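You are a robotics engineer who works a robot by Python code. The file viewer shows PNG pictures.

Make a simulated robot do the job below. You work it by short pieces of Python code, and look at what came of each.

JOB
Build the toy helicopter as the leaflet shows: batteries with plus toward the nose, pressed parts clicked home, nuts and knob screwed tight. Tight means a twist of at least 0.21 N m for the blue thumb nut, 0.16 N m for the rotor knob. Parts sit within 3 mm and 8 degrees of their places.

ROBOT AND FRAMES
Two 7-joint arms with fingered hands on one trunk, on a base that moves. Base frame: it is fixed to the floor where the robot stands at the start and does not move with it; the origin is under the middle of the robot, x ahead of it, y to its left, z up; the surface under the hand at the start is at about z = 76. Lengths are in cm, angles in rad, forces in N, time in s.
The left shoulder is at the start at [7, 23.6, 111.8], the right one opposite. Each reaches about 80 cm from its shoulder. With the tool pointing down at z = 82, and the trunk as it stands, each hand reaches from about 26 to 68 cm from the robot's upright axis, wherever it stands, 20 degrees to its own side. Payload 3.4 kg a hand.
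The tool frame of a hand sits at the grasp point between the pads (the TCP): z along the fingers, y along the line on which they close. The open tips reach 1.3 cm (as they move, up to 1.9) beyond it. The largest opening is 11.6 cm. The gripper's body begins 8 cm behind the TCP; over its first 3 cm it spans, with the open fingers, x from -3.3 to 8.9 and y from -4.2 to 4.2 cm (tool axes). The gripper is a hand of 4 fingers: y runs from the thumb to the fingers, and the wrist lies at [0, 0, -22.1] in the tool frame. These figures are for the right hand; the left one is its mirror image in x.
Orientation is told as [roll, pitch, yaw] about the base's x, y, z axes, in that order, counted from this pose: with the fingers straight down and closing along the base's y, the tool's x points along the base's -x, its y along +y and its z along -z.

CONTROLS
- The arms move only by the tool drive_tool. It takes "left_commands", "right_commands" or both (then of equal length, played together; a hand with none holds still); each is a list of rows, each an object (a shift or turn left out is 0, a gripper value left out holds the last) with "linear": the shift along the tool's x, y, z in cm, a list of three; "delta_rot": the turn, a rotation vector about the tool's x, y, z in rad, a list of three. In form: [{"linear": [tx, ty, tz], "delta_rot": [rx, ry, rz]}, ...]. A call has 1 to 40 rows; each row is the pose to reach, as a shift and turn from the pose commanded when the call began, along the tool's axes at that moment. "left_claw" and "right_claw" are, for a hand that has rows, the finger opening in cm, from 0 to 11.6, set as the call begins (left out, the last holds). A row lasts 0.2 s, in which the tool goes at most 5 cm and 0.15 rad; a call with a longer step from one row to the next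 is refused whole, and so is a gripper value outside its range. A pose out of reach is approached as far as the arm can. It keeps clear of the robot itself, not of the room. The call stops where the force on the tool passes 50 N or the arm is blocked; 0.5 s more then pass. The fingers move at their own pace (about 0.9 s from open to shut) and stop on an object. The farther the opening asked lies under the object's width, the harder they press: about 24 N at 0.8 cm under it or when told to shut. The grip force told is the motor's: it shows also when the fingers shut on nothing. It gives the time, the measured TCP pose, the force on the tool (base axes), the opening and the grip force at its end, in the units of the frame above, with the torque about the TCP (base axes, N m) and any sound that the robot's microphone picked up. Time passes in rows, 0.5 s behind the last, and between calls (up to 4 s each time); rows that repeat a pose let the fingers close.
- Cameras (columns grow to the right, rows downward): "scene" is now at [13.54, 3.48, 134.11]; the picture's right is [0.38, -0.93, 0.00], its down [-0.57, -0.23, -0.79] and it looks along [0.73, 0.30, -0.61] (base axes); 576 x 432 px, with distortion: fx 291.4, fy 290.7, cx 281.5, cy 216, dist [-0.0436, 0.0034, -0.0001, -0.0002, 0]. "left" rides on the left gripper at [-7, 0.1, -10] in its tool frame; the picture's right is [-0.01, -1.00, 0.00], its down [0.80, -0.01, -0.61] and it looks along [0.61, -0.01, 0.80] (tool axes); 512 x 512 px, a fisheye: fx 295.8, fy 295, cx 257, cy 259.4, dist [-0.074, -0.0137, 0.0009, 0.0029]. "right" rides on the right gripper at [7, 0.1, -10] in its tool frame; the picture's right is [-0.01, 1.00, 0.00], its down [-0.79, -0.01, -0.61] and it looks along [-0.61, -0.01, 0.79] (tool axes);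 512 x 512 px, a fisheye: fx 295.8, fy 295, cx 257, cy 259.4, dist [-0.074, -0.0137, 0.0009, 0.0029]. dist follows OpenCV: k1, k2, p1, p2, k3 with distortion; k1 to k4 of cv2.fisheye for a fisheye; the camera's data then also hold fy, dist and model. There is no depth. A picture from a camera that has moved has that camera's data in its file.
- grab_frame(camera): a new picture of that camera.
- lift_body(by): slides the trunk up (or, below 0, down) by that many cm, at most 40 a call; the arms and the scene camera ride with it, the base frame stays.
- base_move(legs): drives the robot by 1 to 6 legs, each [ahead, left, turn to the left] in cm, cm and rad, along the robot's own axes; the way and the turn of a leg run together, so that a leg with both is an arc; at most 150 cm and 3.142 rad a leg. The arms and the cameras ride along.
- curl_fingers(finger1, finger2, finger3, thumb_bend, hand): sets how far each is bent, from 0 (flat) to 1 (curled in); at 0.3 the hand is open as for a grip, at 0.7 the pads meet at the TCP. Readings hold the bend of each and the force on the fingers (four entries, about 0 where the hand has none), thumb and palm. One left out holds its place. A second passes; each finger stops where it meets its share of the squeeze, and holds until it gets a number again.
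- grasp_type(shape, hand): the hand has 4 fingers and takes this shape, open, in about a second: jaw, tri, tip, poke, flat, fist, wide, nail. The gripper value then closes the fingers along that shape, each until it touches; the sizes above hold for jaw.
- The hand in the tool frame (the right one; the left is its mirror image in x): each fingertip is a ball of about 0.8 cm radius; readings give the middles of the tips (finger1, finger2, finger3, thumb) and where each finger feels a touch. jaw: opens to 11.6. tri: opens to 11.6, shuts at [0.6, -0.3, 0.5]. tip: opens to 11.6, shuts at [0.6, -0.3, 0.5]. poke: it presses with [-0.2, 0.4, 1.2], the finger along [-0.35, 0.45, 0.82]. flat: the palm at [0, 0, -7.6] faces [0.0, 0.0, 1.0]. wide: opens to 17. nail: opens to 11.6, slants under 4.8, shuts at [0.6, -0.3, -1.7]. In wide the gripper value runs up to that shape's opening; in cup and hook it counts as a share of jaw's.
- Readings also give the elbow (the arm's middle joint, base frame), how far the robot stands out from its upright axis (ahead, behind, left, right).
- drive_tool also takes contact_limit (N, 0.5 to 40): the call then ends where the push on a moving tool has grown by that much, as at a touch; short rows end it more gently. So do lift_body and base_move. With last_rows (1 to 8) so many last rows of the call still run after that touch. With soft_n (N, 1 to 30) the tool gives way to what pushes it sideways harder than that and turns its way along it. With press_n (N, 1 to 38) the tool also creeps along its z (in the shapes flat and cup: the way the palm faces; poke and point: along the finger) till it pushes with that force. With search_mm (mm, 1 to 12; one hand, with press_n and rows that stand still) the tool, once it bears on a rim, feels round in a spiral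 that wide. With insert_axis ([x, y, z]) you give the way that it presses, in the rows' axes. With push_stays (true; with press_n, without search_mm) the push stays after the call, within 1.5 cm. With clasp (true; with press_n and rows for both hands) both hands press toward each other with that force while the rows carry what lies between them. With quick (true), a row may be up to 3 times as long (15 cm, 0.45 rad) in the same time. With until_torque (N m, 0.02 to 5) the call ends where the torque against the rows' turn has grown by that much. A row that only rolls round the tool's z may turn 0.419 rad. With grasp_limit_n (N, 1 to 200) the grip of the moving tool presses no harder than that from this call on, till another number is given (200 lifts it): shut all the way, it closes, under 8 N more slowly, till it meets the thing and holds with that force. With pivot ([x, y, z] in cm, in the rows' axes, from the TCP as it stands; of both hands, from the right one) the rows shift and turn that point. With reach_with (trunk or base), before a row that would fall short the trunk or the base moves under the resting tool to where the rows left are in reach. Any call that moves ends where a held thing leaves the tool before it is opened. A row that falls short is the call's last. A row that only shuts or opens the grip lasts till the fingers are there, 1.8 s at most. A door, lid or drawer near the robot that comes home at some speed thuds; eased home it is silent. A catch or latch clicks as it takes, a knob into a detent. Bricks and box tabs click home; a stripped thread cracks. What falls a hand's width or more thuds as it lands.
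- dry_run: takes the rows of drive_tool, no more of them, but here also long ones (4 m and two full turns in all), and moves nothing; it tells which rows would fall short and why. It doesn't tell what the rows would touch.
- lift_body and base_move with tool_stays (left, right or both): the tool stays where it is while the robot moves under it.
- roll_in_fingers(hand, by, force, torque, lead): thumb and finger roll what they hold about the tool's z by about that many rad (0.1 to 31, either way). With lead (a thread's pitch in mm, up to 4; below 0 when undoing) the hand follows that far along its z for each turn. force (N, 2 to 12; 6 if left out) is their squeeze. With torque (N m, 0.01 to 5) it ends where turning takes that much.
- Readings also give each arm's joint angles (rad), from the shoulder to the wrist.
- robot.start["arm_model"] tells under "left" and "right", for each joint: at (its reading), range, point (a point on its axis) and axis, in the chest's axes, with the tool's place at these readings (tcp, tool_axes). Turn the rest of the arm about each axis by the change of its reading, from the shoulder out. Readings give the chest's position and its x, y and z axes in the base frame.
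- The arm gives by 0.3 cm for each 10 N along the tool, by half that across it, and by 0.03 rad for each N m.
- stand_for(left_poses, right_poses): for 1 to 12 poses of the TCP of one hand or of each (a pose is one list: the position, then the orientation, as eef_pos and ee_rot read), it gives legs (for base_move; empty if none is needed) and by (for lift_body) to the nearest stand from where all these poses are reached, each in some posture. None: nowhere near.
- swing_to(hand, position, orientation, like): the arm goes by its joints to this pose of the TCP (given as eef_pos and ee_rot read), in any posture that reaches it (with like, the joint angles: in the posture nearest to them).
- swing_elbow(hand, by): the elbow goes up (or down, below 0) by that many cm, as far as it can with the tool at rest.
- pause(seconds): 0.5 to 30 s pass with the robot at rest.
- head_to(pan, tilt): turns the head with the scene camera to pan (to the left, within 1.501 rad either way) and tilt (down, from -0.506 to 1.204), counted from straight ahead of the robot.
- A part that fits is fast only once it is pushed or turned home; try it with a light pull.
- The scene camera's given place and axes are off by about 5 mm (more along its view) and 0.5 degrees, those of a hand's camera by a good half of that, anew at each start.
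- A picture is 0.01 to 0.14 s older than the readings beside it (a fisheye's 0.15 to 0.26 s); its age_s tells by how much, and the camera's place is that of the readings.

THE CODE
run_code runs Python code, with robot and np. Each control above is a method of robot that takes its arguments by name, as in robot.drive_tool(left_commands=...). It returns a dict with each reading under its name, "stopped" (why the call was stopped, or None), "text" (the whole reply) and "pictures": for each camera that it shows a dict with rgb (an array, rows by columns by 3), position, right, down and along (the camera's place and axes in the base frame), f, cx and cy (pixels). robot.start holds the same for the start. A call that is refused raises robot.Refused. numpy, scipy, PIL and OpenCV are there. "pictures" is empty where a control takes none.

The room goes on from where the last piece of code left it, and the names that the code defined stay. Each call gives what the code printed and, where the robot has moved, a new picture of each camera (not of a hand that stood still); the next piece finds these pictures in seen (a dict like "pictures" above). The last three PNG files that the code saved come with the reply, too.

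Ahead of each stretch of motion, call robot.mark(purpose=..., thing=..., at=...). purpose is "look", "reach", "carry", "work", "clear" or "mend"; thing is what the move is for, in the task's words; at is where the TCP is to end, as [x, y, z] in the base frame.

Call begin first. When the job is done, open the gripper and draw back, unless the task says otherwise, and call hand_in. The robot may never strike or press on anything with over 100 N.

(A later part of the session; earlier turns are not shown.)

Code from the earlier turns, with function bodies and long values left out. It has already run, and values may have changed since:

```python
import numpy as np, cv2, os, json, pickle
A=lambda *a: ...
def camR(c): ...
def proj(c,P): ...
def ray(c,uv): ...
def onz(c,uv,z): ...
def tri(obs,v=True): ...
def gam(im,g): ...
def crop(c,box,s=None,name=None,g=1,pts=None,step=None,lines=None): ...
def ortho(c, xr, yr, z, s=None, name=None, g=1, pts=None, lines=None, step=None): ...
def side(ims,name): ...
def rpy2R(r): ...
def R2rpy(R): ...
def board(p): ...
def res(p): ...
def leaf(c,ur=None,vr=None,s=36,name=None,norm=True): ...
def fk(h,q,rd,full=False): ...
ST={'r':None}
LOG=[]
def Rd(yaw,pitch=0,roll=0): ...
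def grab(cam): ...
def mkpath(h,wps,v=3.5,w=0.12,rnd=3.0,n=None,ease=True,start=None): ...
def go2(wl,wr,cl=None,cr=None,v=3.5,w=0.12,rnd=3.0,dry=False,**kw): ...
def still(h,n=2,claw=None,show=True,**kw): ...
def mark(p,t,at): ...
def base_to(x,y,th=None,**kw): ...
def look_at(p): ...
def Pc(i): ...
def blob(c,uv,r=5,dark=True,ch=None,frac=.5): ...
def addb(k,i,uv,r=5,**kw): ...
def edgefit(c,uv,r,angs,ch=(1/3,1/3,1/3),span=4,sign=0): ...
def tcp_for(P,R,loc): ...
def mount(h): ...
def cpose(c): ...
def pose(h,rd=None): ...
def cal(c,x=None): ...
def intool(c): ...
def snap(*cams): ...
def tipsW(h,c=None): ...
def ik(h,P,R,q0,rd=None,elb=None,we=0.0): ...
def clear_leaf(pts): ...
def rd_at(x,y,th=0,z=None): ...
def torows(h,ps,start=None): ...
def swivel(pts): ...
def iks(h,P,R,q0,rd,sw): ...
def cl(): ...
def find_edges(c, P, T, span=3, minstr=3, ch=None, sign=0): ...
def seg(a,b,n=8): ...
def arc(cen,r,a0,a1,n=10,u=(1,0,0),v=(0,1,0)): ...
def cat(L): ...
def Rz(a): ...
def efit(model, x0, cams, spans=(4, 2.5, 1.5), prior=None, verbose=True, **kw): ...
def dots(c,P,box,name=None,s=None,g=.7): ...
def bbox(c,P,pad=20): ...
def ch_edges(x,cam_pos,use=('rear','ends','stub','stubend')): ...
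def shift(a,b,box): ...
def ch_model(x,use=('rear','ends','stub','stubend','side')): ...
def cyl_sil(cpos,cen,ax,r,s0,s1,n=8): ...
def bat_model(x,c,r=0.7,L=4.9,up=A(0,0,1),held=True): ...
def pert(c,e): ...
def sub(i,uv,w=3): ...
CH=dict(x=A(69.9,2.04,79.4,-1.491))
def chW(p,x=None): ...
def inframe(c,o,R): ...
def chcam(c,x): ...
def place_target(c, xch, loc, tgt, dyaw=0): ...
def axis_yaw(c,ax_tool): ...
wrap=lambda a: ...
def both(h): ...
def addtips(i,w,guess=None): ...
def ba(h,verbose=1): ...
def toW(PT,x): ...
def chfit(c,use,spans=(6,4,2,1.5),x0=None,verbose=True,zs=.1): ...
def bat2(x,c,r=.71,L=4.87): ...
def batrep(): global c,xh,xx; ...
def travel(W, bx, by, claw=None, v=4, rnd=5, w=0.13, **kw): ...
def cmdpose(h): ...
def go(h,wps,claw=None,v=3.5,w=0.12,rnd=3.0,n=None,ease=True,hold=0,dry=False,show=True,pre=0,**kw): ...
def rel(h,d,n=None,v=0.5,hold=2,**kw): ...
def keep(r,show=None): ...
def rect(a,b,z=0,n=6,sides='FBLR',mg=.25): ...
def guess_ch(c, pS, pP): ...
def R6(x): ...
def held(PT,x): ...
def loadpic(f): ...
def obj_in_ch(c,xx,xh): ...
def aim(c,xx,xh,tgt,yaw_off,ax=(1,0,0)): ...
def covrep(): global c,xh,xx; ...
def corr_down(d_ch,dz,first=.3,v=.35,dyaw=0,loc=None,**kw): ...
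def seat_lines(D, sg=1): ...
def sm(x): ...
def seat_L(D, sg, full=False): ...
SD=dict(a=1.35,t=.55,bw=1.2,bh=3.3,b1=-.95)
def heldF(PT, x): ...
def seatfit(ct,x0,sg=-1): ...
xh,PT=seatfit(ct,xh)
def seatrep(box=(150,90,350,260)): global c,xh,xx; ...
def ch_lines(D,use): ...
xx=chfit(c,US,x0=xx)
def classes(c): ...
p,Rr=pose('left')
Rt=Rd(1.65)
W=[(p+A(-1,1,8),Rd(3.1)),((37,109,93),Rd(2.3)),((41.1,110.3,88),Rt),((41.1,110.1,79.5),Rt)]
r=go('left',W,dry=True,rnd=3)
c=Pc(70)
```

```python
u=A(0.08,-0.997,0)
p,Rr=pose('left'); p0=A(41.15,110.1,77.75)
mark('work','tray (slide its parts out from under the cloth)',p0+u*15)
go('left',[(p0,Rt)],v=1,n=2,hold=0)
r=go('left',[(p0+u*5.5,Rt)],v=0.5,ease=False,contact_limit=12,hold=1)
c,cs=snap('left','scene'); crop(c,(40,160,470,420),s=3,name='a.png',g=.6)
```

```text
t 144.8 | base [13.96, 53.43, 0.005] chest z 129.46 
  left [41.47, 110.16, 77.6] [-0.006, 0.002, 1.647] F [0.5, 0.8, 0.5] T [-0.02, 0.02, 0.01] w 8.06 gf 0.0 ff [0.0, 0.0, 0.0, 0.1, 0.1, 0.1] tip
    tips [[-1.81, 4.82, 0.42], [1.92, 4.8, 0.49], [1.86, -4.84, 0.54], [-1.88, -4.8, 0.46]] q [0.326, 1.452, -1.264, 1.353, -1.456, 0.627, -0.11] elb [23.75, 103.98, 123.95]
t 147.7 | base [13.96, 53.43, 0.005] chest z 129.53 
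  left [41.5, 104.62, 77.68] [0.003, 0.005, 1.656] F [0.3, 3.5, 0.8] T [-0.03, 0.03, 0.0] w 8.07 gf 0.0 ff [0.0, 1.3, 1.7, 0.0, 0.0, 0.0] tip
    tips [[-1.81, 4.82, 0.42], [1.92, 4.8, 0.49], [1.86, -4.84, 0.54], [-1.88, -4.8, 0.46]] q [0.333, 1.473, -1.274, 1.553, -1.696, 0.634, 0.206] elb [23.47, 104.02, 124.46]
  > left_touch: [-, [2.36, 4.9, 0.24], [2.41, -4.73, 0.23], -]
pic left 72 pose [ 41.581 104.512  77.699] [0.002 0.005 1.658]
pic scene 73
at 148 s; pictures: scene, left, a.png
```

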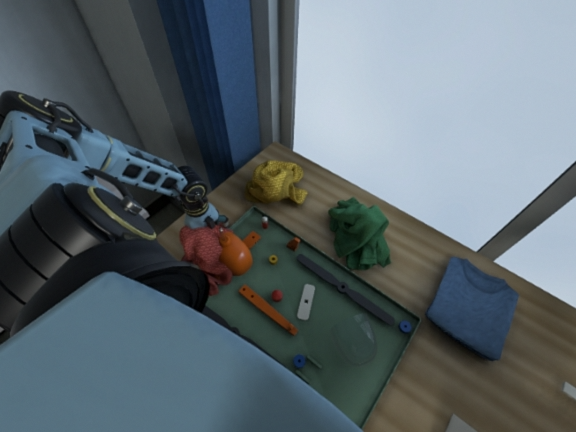

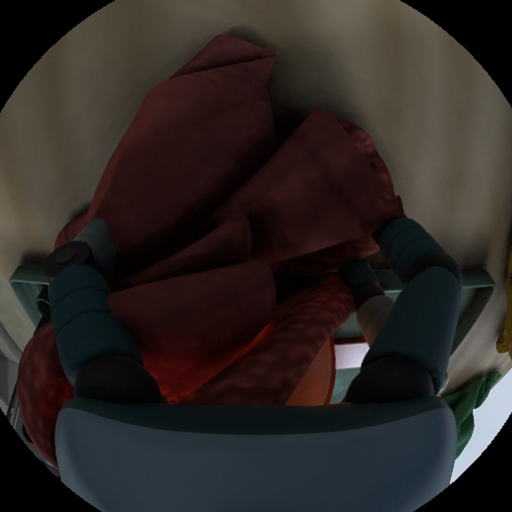

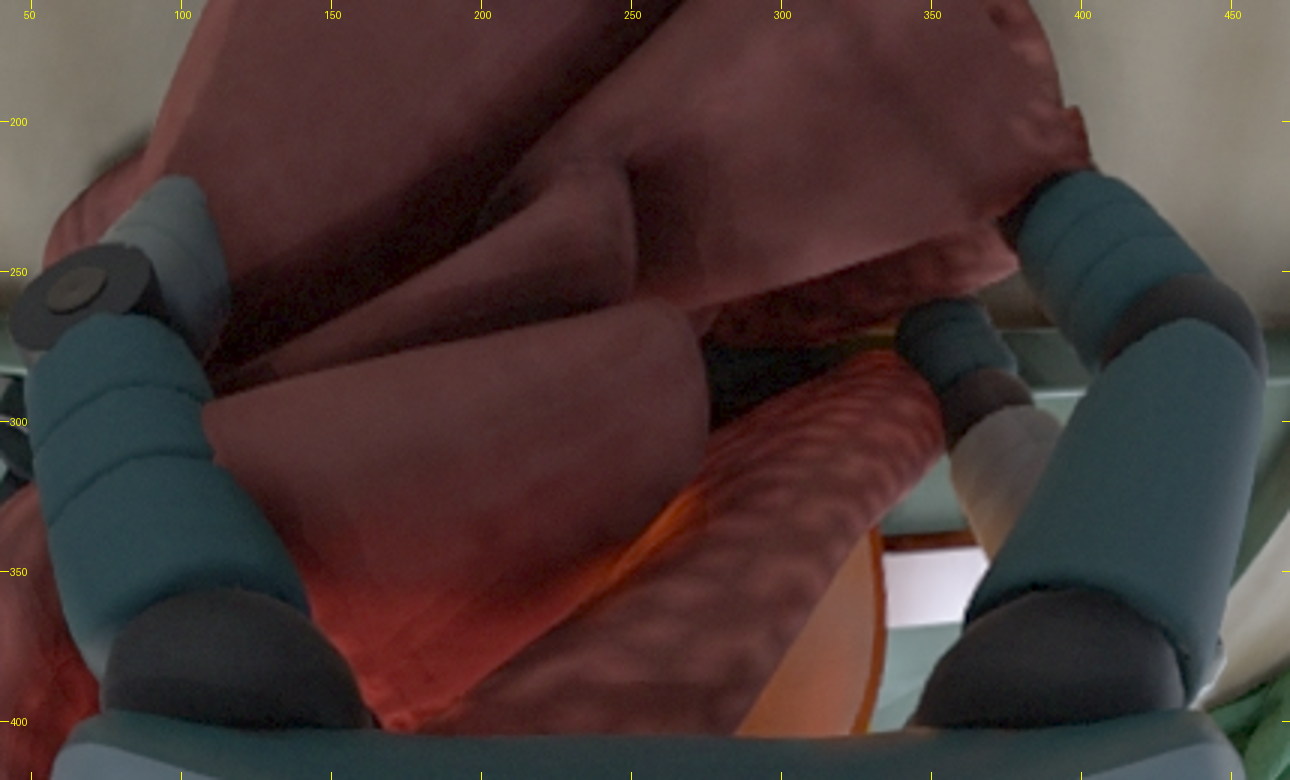

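```python
p,Rr=pose('left')
r=go('left',[(p+u*11.3,Rd(1.65))],v=0.5,ease=False,contact_limit=10,hold=1)
c,cs=snap('left','scene'); side([crop(c,(40,160,470,420),s=2,g=.6),crop(cs,(190,200,330,340),s=5,g=.6)],'a.png')
```

```text
t 152.9 | base [13.96, 53.43, 0.005] chest z 129.53 
  left [42.34, 93.36, 77.9] [0.004, -0.006, 1.652] F [0.6, 3.2, 0.3] T [0.07, 0.01, 0.09] w 8.04 gf 0.0 ff [0.0, 0.9, 2.3, 0.1, 0.0, 0.1] tip
    tips [[-1.81, 4.82, 0.42], [1.92, 4.8, 0.49], [1.86, -4.84, 0.54], [-1.88, -4.8, 0.46]] q [0.342, 1.388, -1.255, 1.84, -2.129, 0.798, 0.728] elb [24.39, 103.36, 122.4]
  > left_touch: [-, [2.29, 5.08, 0.37], [2.32, -5.36, 0.61], -]
pic left 74 pose [42.411 93.343 77.971] [ 0.003 -0.008  1.65 ]
pic scene 75
at 153 s; pictures: scene, left, a.png
```

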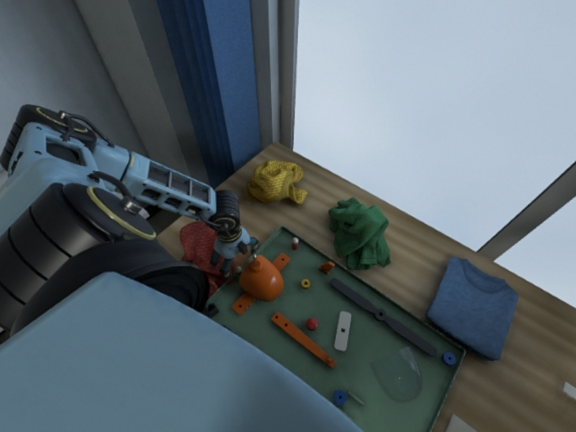

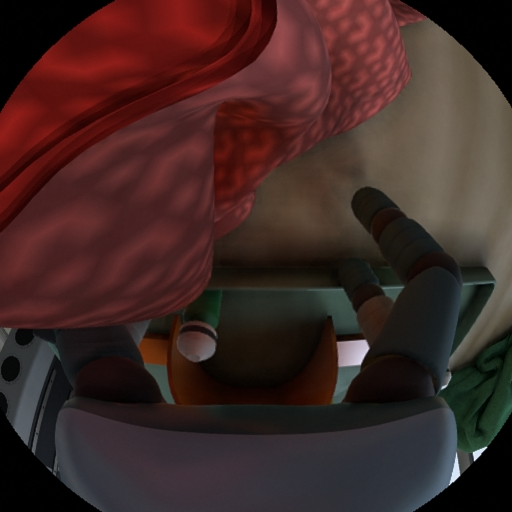

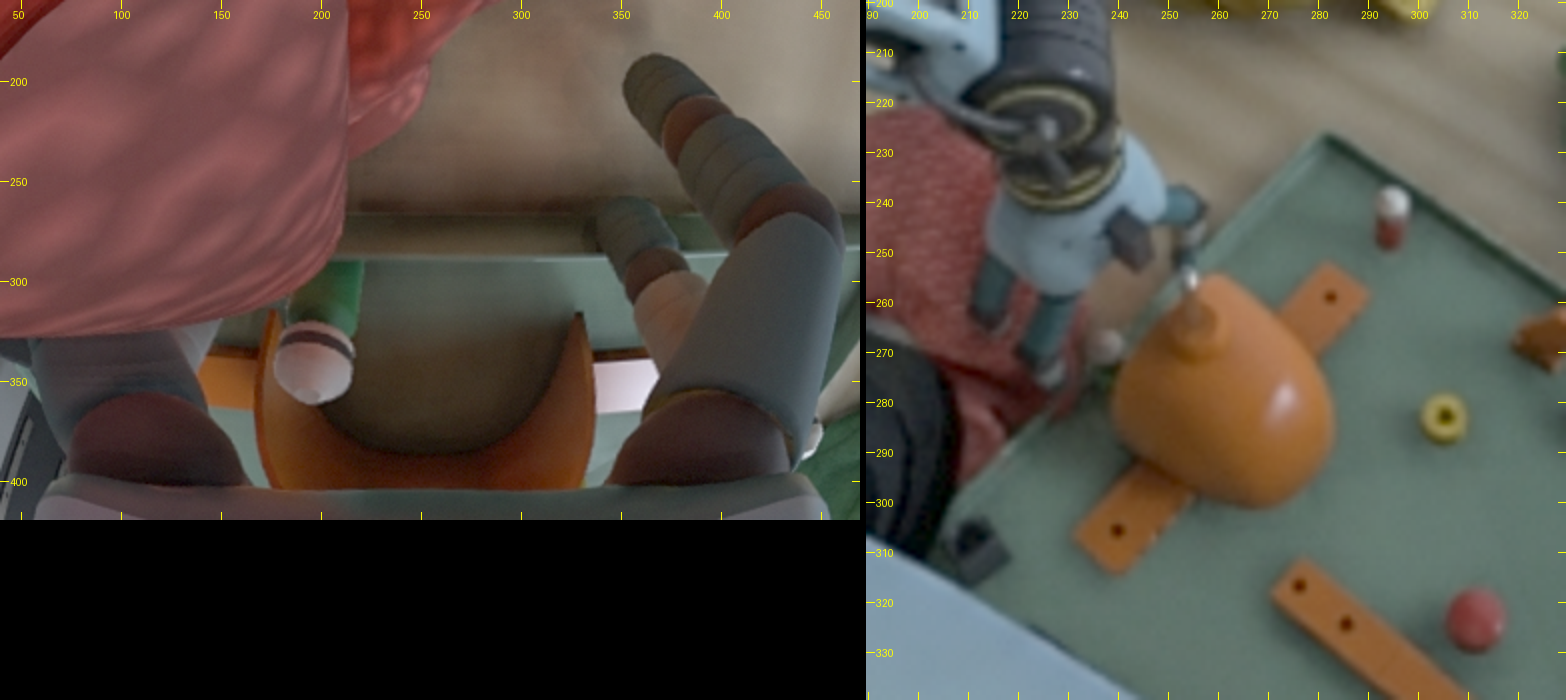

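```python
c=Pc(67); q=onz(c,[(266.5,40),(258,75.5)],79.55); print(q); s2=q.mean(0)+u*15.6; az=np.arctan2(*(q[1]-q[0])[1::-1]); print(s2,az)
p,Rr=pose('left')
mark('clear','tray',p+A(0,3,10))
Rs=Rd(az); T=tcp_for((*s2[:2],0),Rs,(-1.9,0,0)); T[2]=85.5
W=[(p+A(-.3,3,1),Rr),(p+A(-1,4,10),Rd(1.6)),((30,93,91),Rd(0.6)),(T+A(0,0,3),Rs),(T,Rs)]
r=go('left',W,dry=True,rnd=2)
mark('reach','second seat',[*T[:2],79.4])
if 'every row' in r['text']: go('left',W,rnd=2,hold=2)
c=snap('left'); crop(c,(130,20,400,290),s=4,name='a.png',g=.5)
```

```text
[[ 26.875 101.904  79.55 ]
 [ 29.027 101.615  79.55 ]]
[29.199 86.206 79.55 ] -0.13345813787432628
dry 21 left hand would fall short: row 16, 17, 18, 19 (row 16: joint 4 at its end (1 is at the shoulder); short by 1.0 cm and 0.105 rad; another posture of the arm reaches the last pose; with reach_with the robot looks for a place from which the rows are in reach)
pic left 74 pose [42.411 93.343 77.971] [ 0.003 -0.008  1.65 ]
at 153 s; pictures: scene, a.png
```

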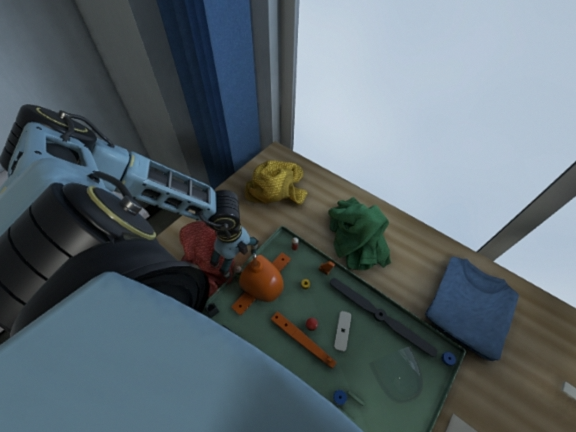

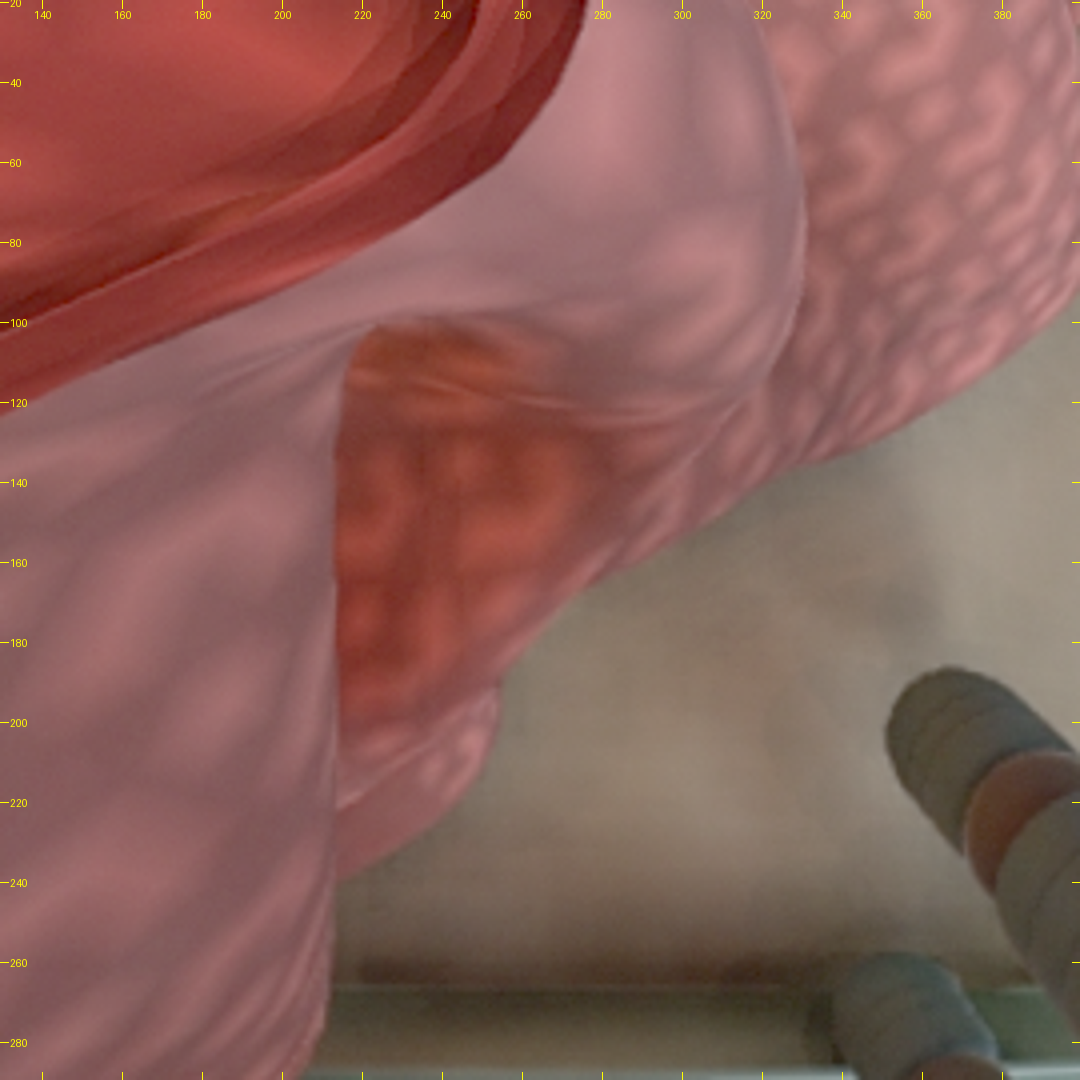

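```python
T[2]=87
travel([(p+A(-.3,3,1),Rr),(p+A(-1,5,11),Rd(1.5)),(T,Rs)],12,36,claw=2.0,rnd=3)
c=snap('left'); crop(c,(130,20,400,290),s=4,name='a.png',g=.5)
```

```text
dry 18 every row is in reach
t 157.0 | base [13.96, 53.43, 0.005] chest z 129.66 
  left [29.37, 103.99, 86.82] [-0.008, -0.001, -0.135] F [-1.0, 0.1, 0.0] T [-0.01, 0.01, -0.01] w 2.05 gf 0.0 ff [0.1, 0.0, 0.1, 0.0, 0.1, 0.0] tip
    tips [[-1.92, 1.64, 0.37], [1.9, 1.7, 0.37], [1.93, -1.78, 0.35], [-1.93, -1.81, 0.37]] q [0.255, 1.983, -1.48, 2.051, -1.712, 0.339, -1.518] elb [18.91, 103.28, 137.81]
leaflet clearance 57.8
t 159.0 | base [12.2, 35.98, -0.0] chest z 129.59 
  left [27.39, 86.24, 87.03] [-0.003, 0.0, -0.136] F [-0.2, 0.2, -0.1] T [0.02, -0.04, 0.04] w 2.05 gf 0.0 ff [0.0, 0.0, 0.1, 0.0, 0.0, 0.1] tip
  right [62.9, 10.49, 113.9] [0.001, 0.002, 0.001] F [0.1, 0.0, -0.5] T [0.03, -0.01, -0.01] w 11.61 gf 0.0 ff [0.0, 0.0, 0.1, 0.0, 0.0, 0.0] jaw
leaflet clearance 46.7
pic left 76 pose [27.544 86.253 87.007] [-0.002 -0.001 -0.136]
at 159 s; pictures: scene, right, left, a.png
```

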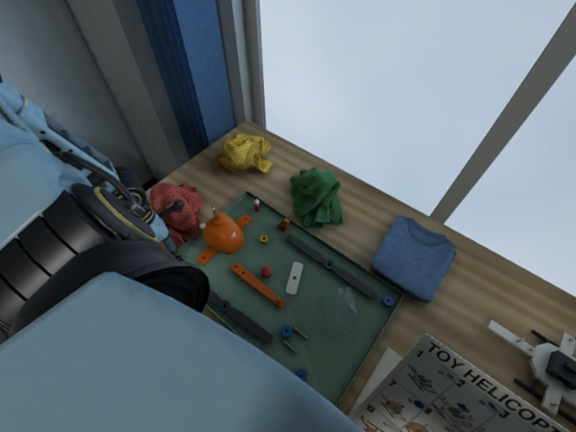

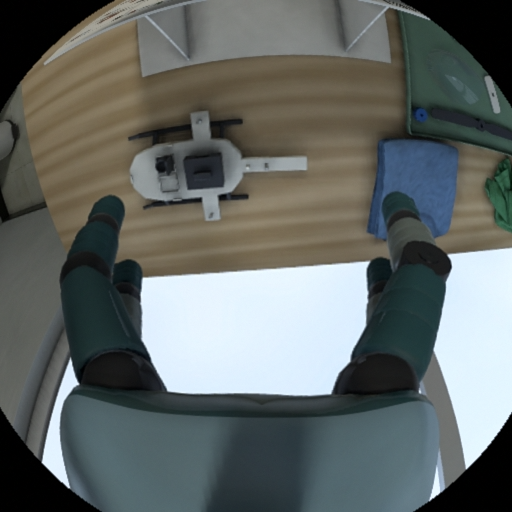

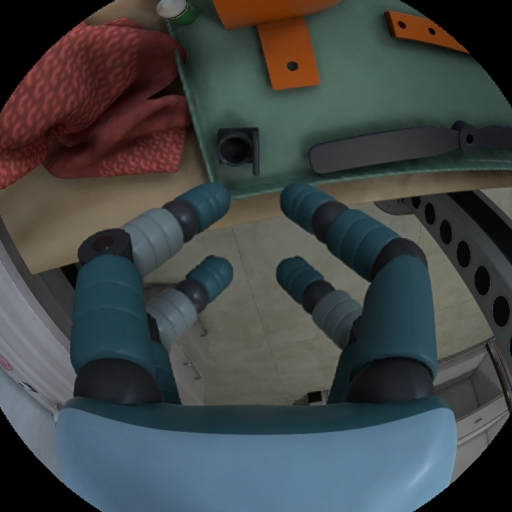

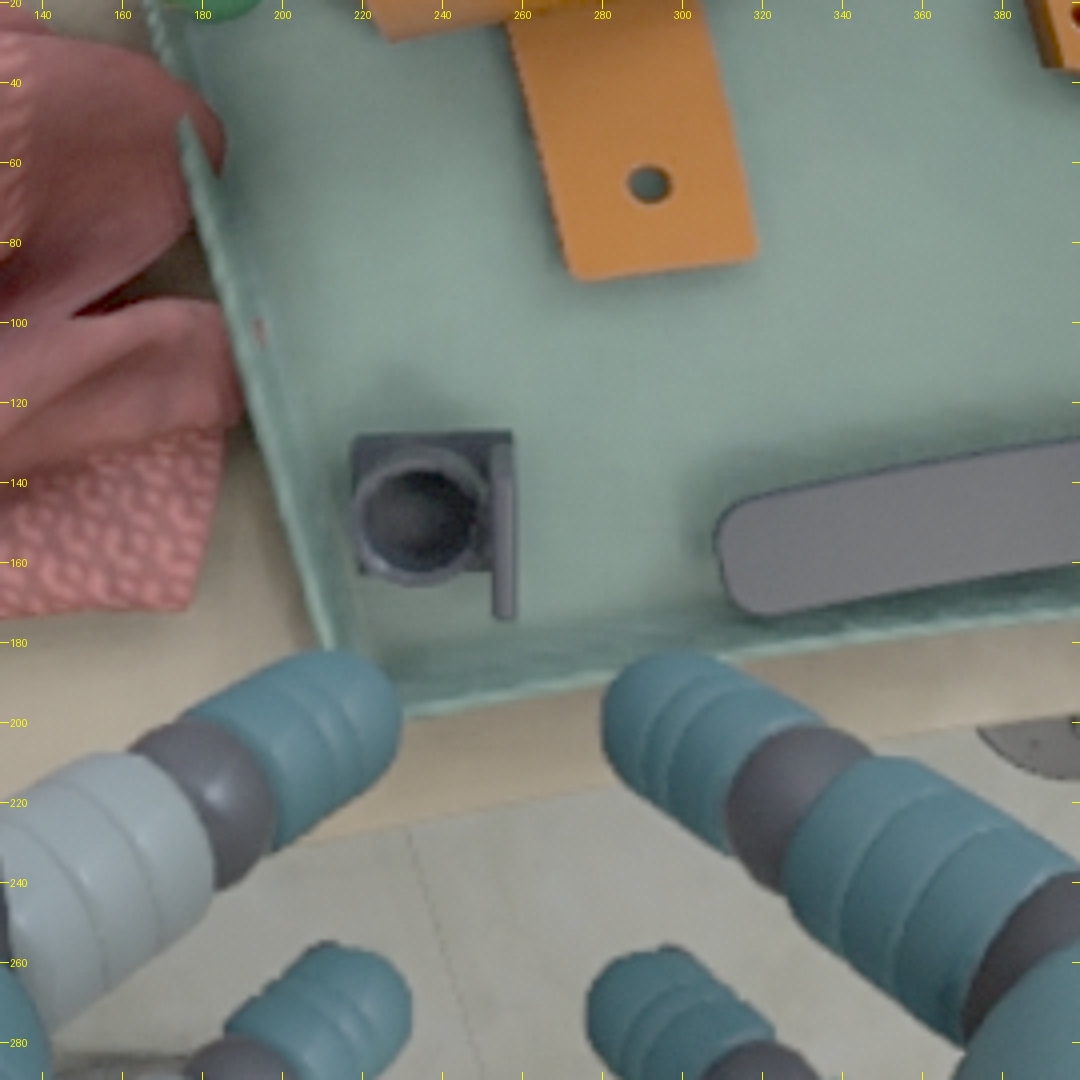

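```python
c=Pc(76); q=onz(c,[(255.3,141),(255.7,174)],79.55); print(q)
az=np.arctan2(*(q[0]-q[1])[1::-1]); m_=q.mean(0); fz=az+np.pi/2
x=efit(lambda x,k:toW(seat_L(SD,-1),A(x[0],x[1],76.3,x[2])),[m_[0]+1.2*np.cos(fz),m_[1]+1.2*np.sin(fz),fz],[c],spans=(4,2.5,1.5))
bk=A(x[0]-1.2*np.cos(x[2]),x[1]-1.2*np.sin(x[2]),0); Rs=Rd(x[2]-np.pi/2); print(bk,m_)
T=tcp_for(bk,Rs,(-1.9,0,0)); T[2]=79.45
go('left',[(T,Rs)],v=1.8,hold=2,claw=1.6)
c=snap('left'); p,Rr=cpose(c)
x2=efit(lambda x,k:toW(seat_L(SD,-1),A(x[0],x[1],76.3,x[2])),x,[c],spans=(6,4,2.5,1.5)); off=Rr.T@(A(x2[0],x2[1],76.3)-p); print(off)
dots(c,toW(seat_L(SD,-1),A(x2[0],x2[1],76.3,x2[2]))[0],(170,120,330,260),'a.png',s=5,g=.5)
```

```text
[[30.062 85.873 79.55 ]
 [27.849 86.138 79.55 ]]
fit [29.067 87.158  1.44 ] sd [0.015 0.01  0.011] n 29 med 0.15
[28.911 85.968  0.   ] [28.956 86.005 79.55 ]
t 160.7 | base [12.2, 35.99, -0.0] chest z 129.7 
  left [26.92, 86.19, 79.18] [-0.007, -0.001, -0.136] F [-0.5, -0.5, -0.2] T [0.02, -0.01, 0.01] w 1.63 gf 0.0 ff [0.1, 0.0, 0.1, 0.0, 0.0, 0.0] tip
    tips [[-1.95, 1.63, 0.38], [1.82, 1.6, 0.47], [1.85, -1.46, 0.36], [-1.83, -1.64, 0.49]] q [0.234, 1.719, -1.541, 1.834, -1.951, 0.283, -1.307] elb [18.83, 86.72, 130.88]
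  > left_mean force: [-0.07, -0.06, -0.25]
pic left 77 pose [27.016 86.315 79.212] [-0.006 -0.002 -0.137]
fit [29.148 87.155  1.435] sd [0.009 0.009 0.008] n 17 med 0.1
[-1.992  1.143  2.908]
at 161 s; pictures: scene, left, a.png
```

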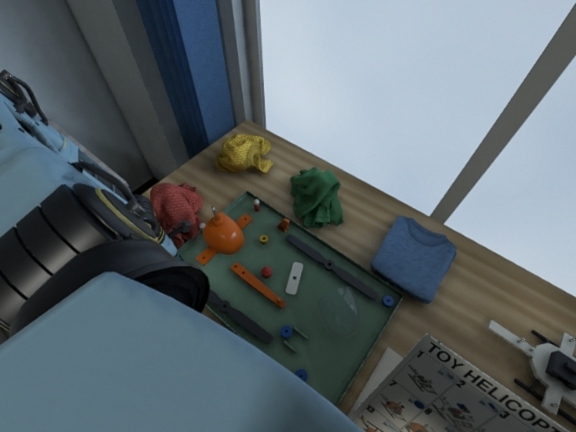

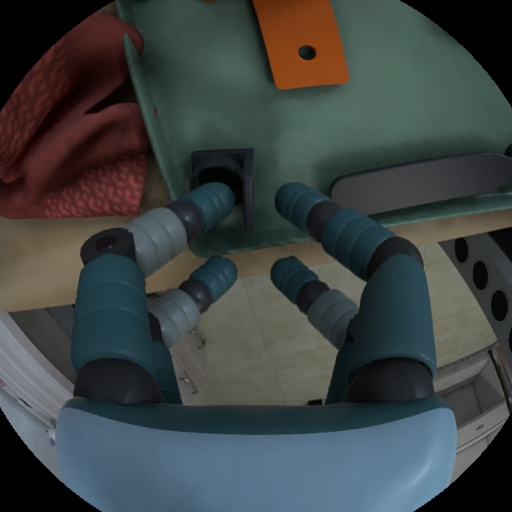

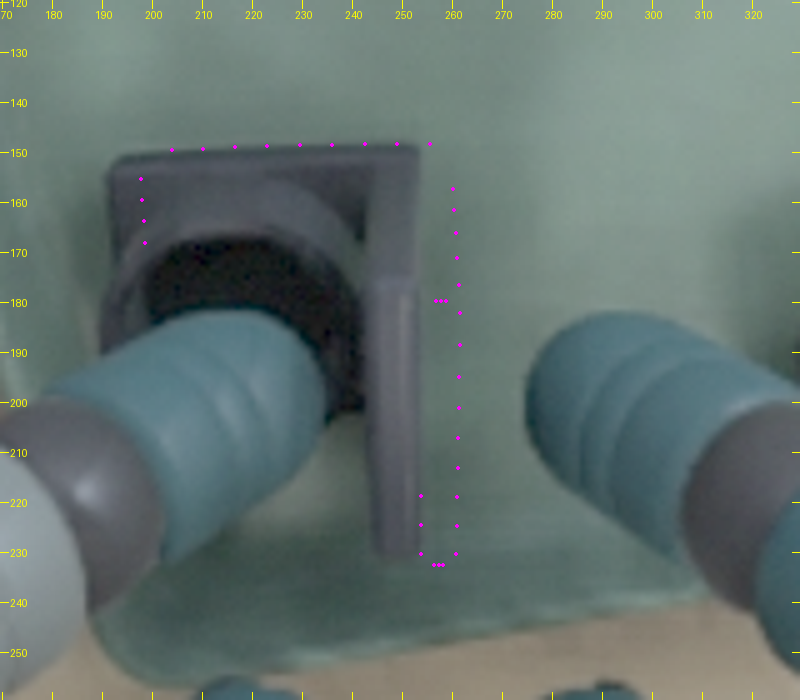

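```python
import glob
c,s=snap('left','scene')
crop(c,(0,0,512,512),s=2,name='a.png',g=.8)
crop(c,(190,170,330,330),name='b.png',g=.8)
crop(s,(0,0,576,432),s=2,name='c.png',g=.8)
print(ST['r']['text'])
```

```text
pic left 77 pose [27.016 86.315 79.212] [-0.006 -0.002 -0.137]
pic scene 78
time_s: 160.7
left_eef_pos: [26.92, 86.19, 79.18]
left_ee_rot: [-0.007, -0.001, -0.136]
left_force: [-0.5, -0.5, -0.2]
left_mean force: [-0.07, -0.06, -0.25]
left_wrist_torque: [0.02, -0.01, 0.01]
left_gripper_width: 1.63
left_gripper_force: 0.0
left_shape: tip
left_bend: [0.65, 0.65, 0.65, 0.65]
left_finger forces: [0.1, 0.0, 0.1, 0.0, 0.0, 0.0]
left_fingertips: [[-1.95, 1.63, 0.38], [1.82, 1.6, 0.47], [1.85, -1.46, 0.36], [-1.83, -1.64, 0.49]]
left_joint angles: [0.234, 1.719, -1.541, 1.834, -1.951, 0.283, -1.307]
left_elbow: [18.83, 86.72, 130.88]
right_eef_pos: [62.95, 10.55, 113.95]
right_ee_rot: [-0.001, 0.002, 0.001]
right_force: [0.4, 0.9, -0.3]
right_mean force: [-0.49, -0.23, 0.23]
right_wrist_torque: [0.01, -0.01, 0.01]
right_gripper_width: 11.61
right_gripper_force: 0.1
right_shape: jaw
right_bend: [0.3, 0.3, 0.3, 0.3]
right_finger forces: [0.0, 0.0, 0.0, 0.0, 0.0, 0.0]
right_fingertips: [[1.86, 6.54, 0.47], [-1.92, 6.6, 0.54], [-1.94, -6.53, 0.49], [2.01, -6.66, 0.44]]
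right_joint angles: [1.203, 0.763, -0.862, 1.611, -1.845, 2.014, 2.26]
right_elbow: [39.76, -4.88, 123.81]
left joints allow a turn about the tool's z of: [1.745, -4.363]
trunk travel left (down, up): [-80.4, 13.6]
robot x, y, heading: [12.2, 35.99, -0.0]
stands out: [55.9, 26.3, 57.8, 48.6]
chest position: [12.33, 36.06, 129.7]
chest axes: [[1.0, 0.0017, -0.0018], [-0.0017, 1.0, -0.0008], [0.0018, 0.0008, 1.0]]
head pan, tilt: [0.752, 0.951]
at 161 s; pictures: a.png, b.png, c.png
```

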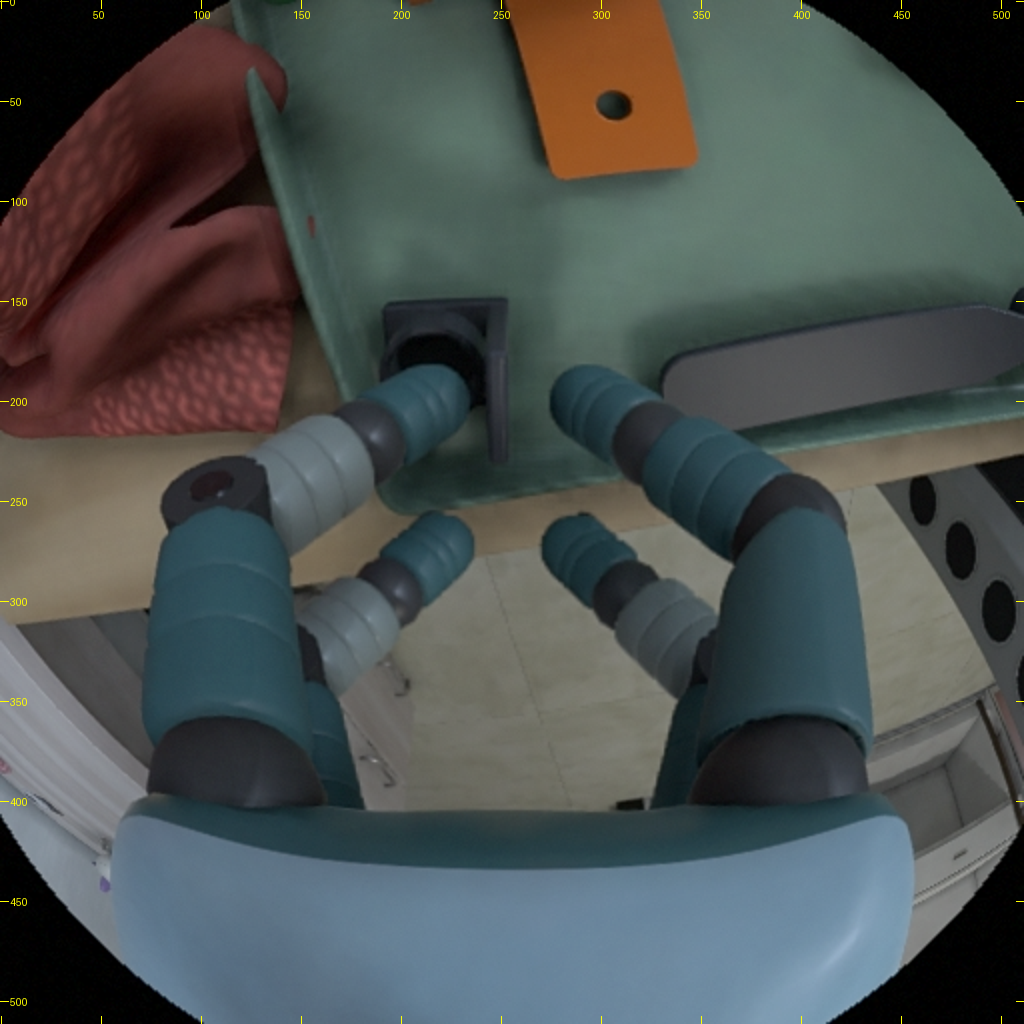

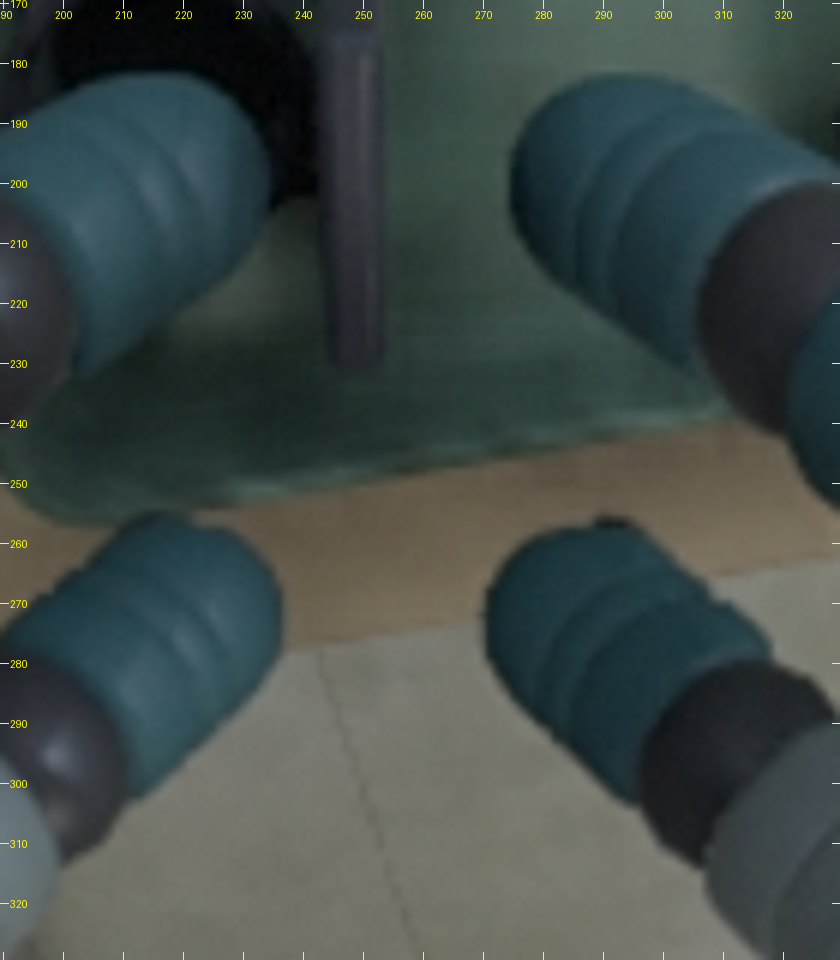

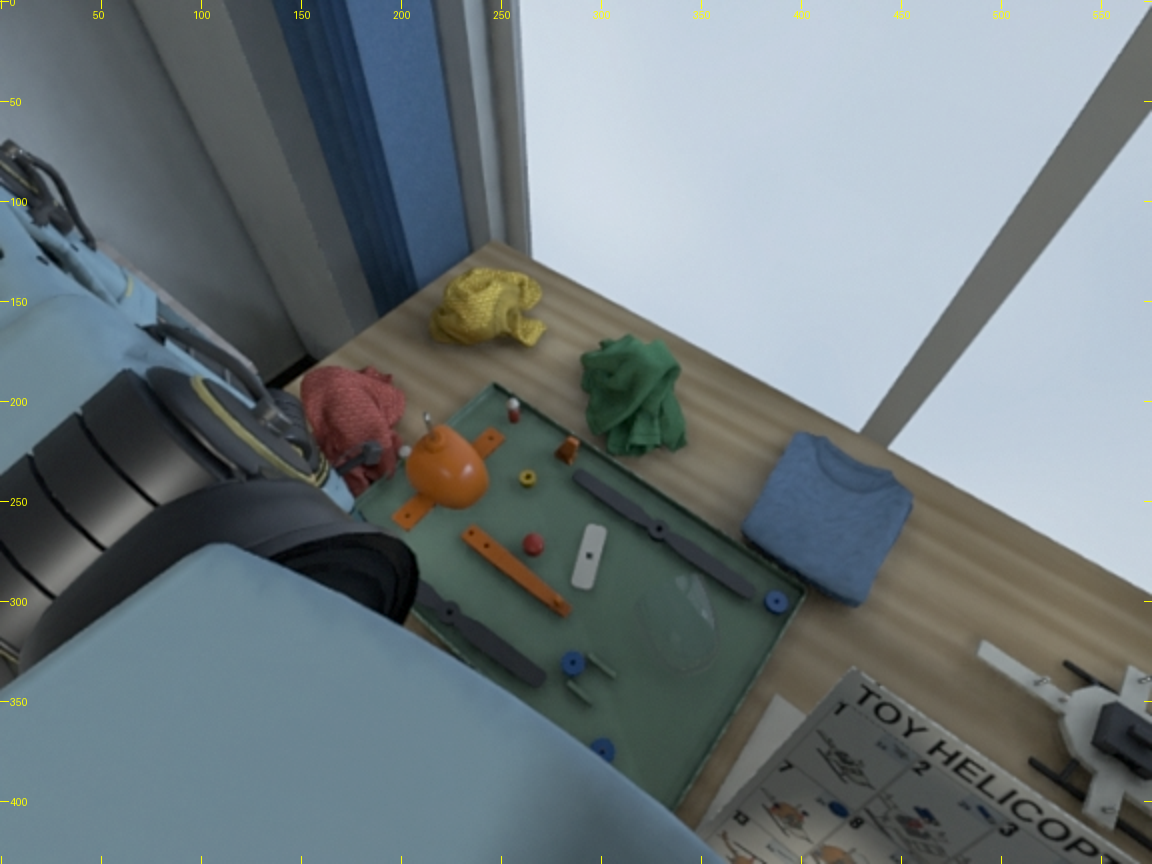

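```python
p,Rr=pose('left')
mark('reach','second seat',p+Rr@A(0,0.25,0))
r=rel('left',Rr@A(0,0.25,0),n=1,hold=4,claw=0,grasp_limit_n=12)
c=snap('left'); ct=intool(c)
print('old xh',xh)
xh2,PT=seatfit(ct,A(-1.86,1.2,2.9,*xh[3:]))
dots(ct,heldF(PT,xh2)[0],(170,120,330,280),'a.png',g=.55)
```

```text
t 162.4 | base [12.2, 35.99, -0.0] chest z 129.7 
  left [27.0, 86.51, 79.37] [-0.007, -0.001, -0.127] F [0.3, -0.7, 0.5] T [-0.01, 0.02, -0.02] w 0.0 gf 11.9 ff [11.1, 0.0, 0.0, 0.0, 11.2, 0.0] tip
    tips [[-1.94, 1.02, 0.4], [1.91, 0.44, 0.38], [1.92, -0.64, 0.26], [-1.85, -0.47, 0.38]] q [0.23, 1.719, -1.534, 1.824, -1.913, 0.283, -1.339] elb [18.83, 86.72, 130.88]
  > left_mean force: [0.07, -0.12, 0.21]
  > left_touch: [[-1.82, 0.39, 0.42], -, -, [-1.89, 0.03, 0.42]]
pic left 79 pose [27.249 86.434 79.288] [-0.008 -0.001 -0.128]
old xh [-1.946  1.024  3.095  1.557 -0.039 -0.067]
fit [-1.975  1.293  2.902  1.56  -0.037 -0.07 ] sd [0.018 0.037 0.02  0.009 0.013 0.03 ] n 27 med 0.1
at 162 s; pictures: scene, left, a.png
```

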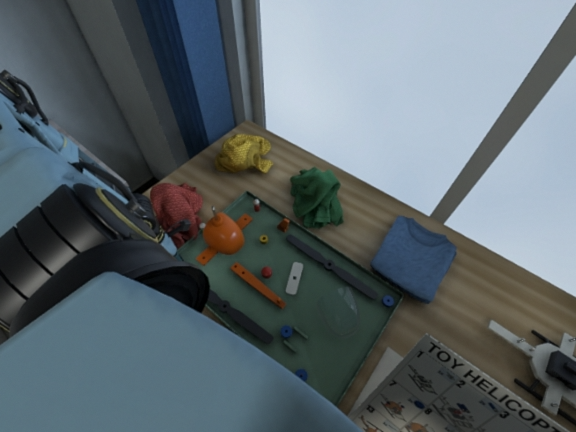

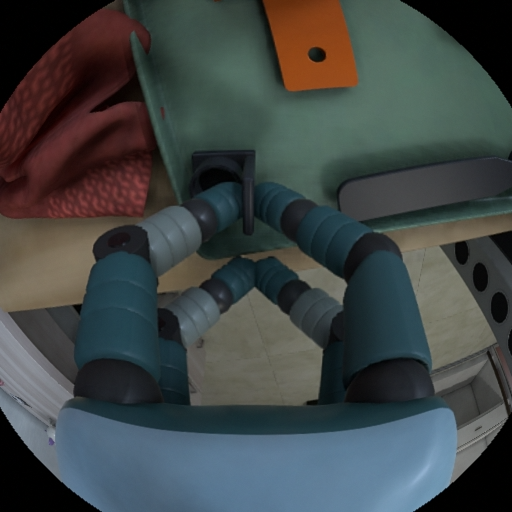

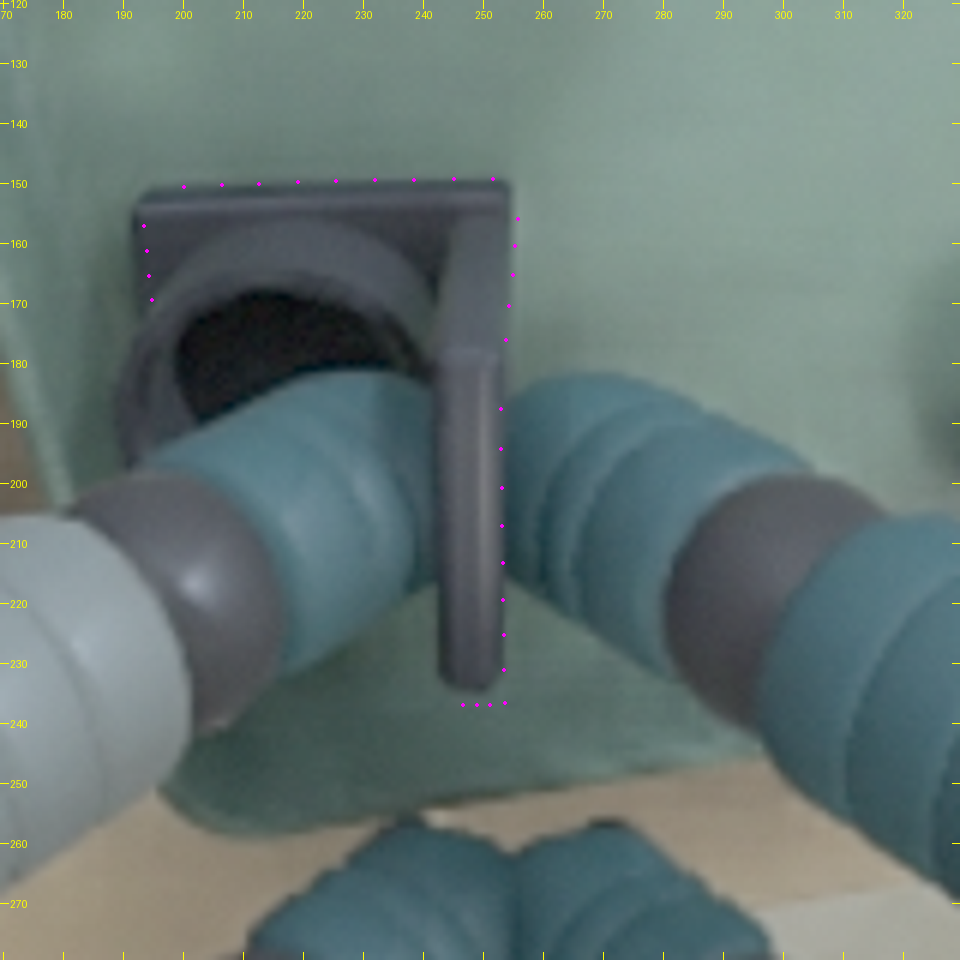

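```python
last=None
for r in LOG[-60:]:
    if 'left_eef_pos' in r and r.get('time_s')!=last:
        last=r['time_s']; print(last,r['robot x, y, heading'],r['left_eef_pos'],r['left_ee_rot'],r['left_gripper_width'],r['left_elbow'],r['chest position'][2],r['left_force'])
xh,PT=seatfit(ct,A(-1.9,1.33,2.95,1.56,0,0))
dots(ct,heldF(PT,xh)[0],(170,120,330,280),'a.png',g=.55)
print(xx,CH)
```

```text
96.0 [23.09, -0.71, 0.002] [71.34, 0.55, 83.19] [-0.001, 0.002, 1.615] 0.44 [50.75, 22.57, 111.49] 129.64 [-1.5, 0.5, 1.1]
98.2 [23.09, -0.71, 0.002] [71.43, 0.62, 83.12] [-0.002, -0.006, 1.613] 0.54 [51.14, 22.15, 111.8] 129.77 [0.5, 1.2, 15.5]
99.1 [23.09, -0.72, 0.002] [71.35, 0.53, 82.99] [-0.005, -0.01, 1.612] 2.26 [50.71, 22.69, 111.55] 129.66 [1.0, 0.4, 1.3]
105.0 [23.09, -0.71, 0.002] [39.28, 67.43, 85.03] [-0.003, 0.002, 0.946] 2.21 [28.95, 50.4, 130.63] 129.62 [-0.5, -0.1, -0.2]
106.6 [23.09, -0.71, 0.002] [39.52, 67.31, 79.6] [0.0, 0.0, 0.949] 1.62 [31.31, 50.17, 125.81] 129.62 [-0.3, -0.2, -1.1]
108.2 [23.09, -0.71, 0.002] [39.42, 67.5, 79.35] [0.0, 0.0, 0.949] 0.0 [31.69, 50.0, 125.41] 129.62 [1.0, -0.3, -0.1]
109.4 [23.09, -0.71, 0.002] [39.45, 67.43, 81.92] [0.002, -0.002, 0.949] 0.0 [30.25, 50.24, 128.05] 129.62 [-0.7, -0.2, 0.5]
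115.4 [23.09, -0.71, 0.002] [71.71, -2.85, 86.27] [0.0, -0.006, -3.092] 0.0 [50.74, 19.58, 111.65] 129.66 [0.1, -0.3, 0.2]
116.5 [23.09, -0.71, 0.002] [71.59, -2.75, 83.67] [-0.003, 0.006, -3.077] 0.0 [50.22, 18.55, 111.3] 129.66 [0.5, -0.9, -0.5]
118.3 [23.09, -0.71, 0.002] [71.26, -3.07, 82.77] [-0.005, 0.006, -3.078] 0.0 [49.92, 18.3, 111.24] 129.65 [-0.3, 0.3, 0.9]
119.6 [23.09, -0.71, 0.002] [71.52, -3.07, 82.54] [-0.003, 0.004, -3.078] 0.0 [49.98, 18.01, 111.36] 129.67 [5.3, 1.1, 10.5]
120.5 [23.08, -0.72, 0.002] [71.62, -2.9, 82.78] [-0.001, 0.0, -3.079] 0.0 [50.2, 18.1, 111.62] 129.65 [-0.1, -0.4, -0.3]
122.3 [23.09, -0.71, 0.002] [71.64, -2.93, 82.11] [-0.002, -0.004, -3.079] 0.0 [49.93, 17.74, 111.37] 129.68 [0.3, -1.1, 11.3]
123.2 [23.09, -0.71, 0.002] [71.54, -2.85, 82.32] [-0.002, -0.01, -3.078] 1.25 [50.2, 17.92, 111.3] 129.77 [-0.1, 0.0, -0.5]
124.6 [23.09, -0.71, 0.002] [71.53, -2.87, 82.32] [-0.002, -0.01, -3.079] 1.37 [49.97, 17.96, 111.61] 129.78 [0.3, 0.0, -0.9]
129.0 [23.09, -0.71, 0.002] [42.03, 45.6, 100.85] [0.003, -0.002, -3.077] 1.36 [22.52, 43.06, 146.57] 129.43 [-0.6, 0.0, 0.0]
132.5 [13.96, 53.44, 0.005] [32.82, 99.48, 100.95] [0.001, -0.002, -3.077] 1.36 [13.34, 97.06, 146.69] 129.52 [-0.2, 0.4, -0.1]
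134.6 [13.96, 53.43, 0.005] [35.94, 101.77, 91.02] [0.001, -0.002, -3.077] 5.89 [19.47, 102.62, 138.51] 129.46 [1.1, 0.5, 0.3]
137.6 [13.96, 53.43, 0.005] [35.87, 102.0, 84.87] [-0.002, 0.004, -3.089] 5.89 [20.84, 104.36, 133.7] 129.46 [0.5, 0.8, 1.3]
139.6 [13.96, 53.43, 0.005] [35.87, 101.99, 84.87] [-0.002, 0.004, -3.089] 0.96 [20.98, 104.18, 133.51] 129.46 [0.1, 0.2, -0.7]
144.0 [13.96, 53.43, 0.005] [40.99, 110.42, 79.59] [-0.002, -0.004, 1.647] 8.06 [23.0, 104.19, 125.54] 129.46 [-0.2, 0.6, -0.5]
144.8 [13.96, 53.43, 0.005] [41.47, 110.16, 77.6] [-0.006, 0.002, 1.647] 8.06 [23.75, 103.98, 123.95] 129.46 [0.5, 0.8, 0.5]
147.7 [13.96, 53.43, 0.005] [41.5, 104.62, 77.68] [0.003, 0.005, 1.656] 8.07 [23.47, 104.02, 124.46] 129.53 [0.3, 3.5, 0.8]
152.9 [13.96, 53.43, 0.005] [42.34, 93.36, 77.9] [0.004, -0.006, 1.652] 8.04 [24.39, 103.36, 122.4] 129.53 [0.6, 3.2, 0.3]
157.0 [13.96, 53.43, 0.005] [29.37, 103.99, 86.82] [-0.008, -0.001, -0.135] 2.05 [18.91, 103.28, 137.81] 129.66 [-1.0, 0.1, 0.0]
159.0 [12.2, 35.98, -0.0] [27.39, 86.24, 87.03] [-0.003, 0.0, -0.136] 2.05 [16.89, 85.69, 138.0] 129.59 [-0.2, 0.2, -0.1]
160.7 [12.2, 35.99, -0.0] [26.92, 86.19, 79.18] [-0.007, -0.001, -0.136] 1.63 [18.83, 86.72, 130.88] 129.7 [-0.5, -0.5, -0.2]
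162.4 [12.2, 35.99, -0.0] [27.0, 86.51, 79.37] [-0.007, -0.001, -0.127] 0.0 [18.83, 86.72, 130.88] 129.7 [0.3, -0.7, 0.5]
fit [-1.941  1.352  2.95   1.574 -0.014 -0.028] sd [0.012 0.026 0.02  0.009 0.009 0.01 ] n 28 med 0.09
[71.123  2.186 79.535 -1.525] {'x': array([71.123,  2.186, 79.535, -1.525])}
at 162 s; pictures: a.png
```

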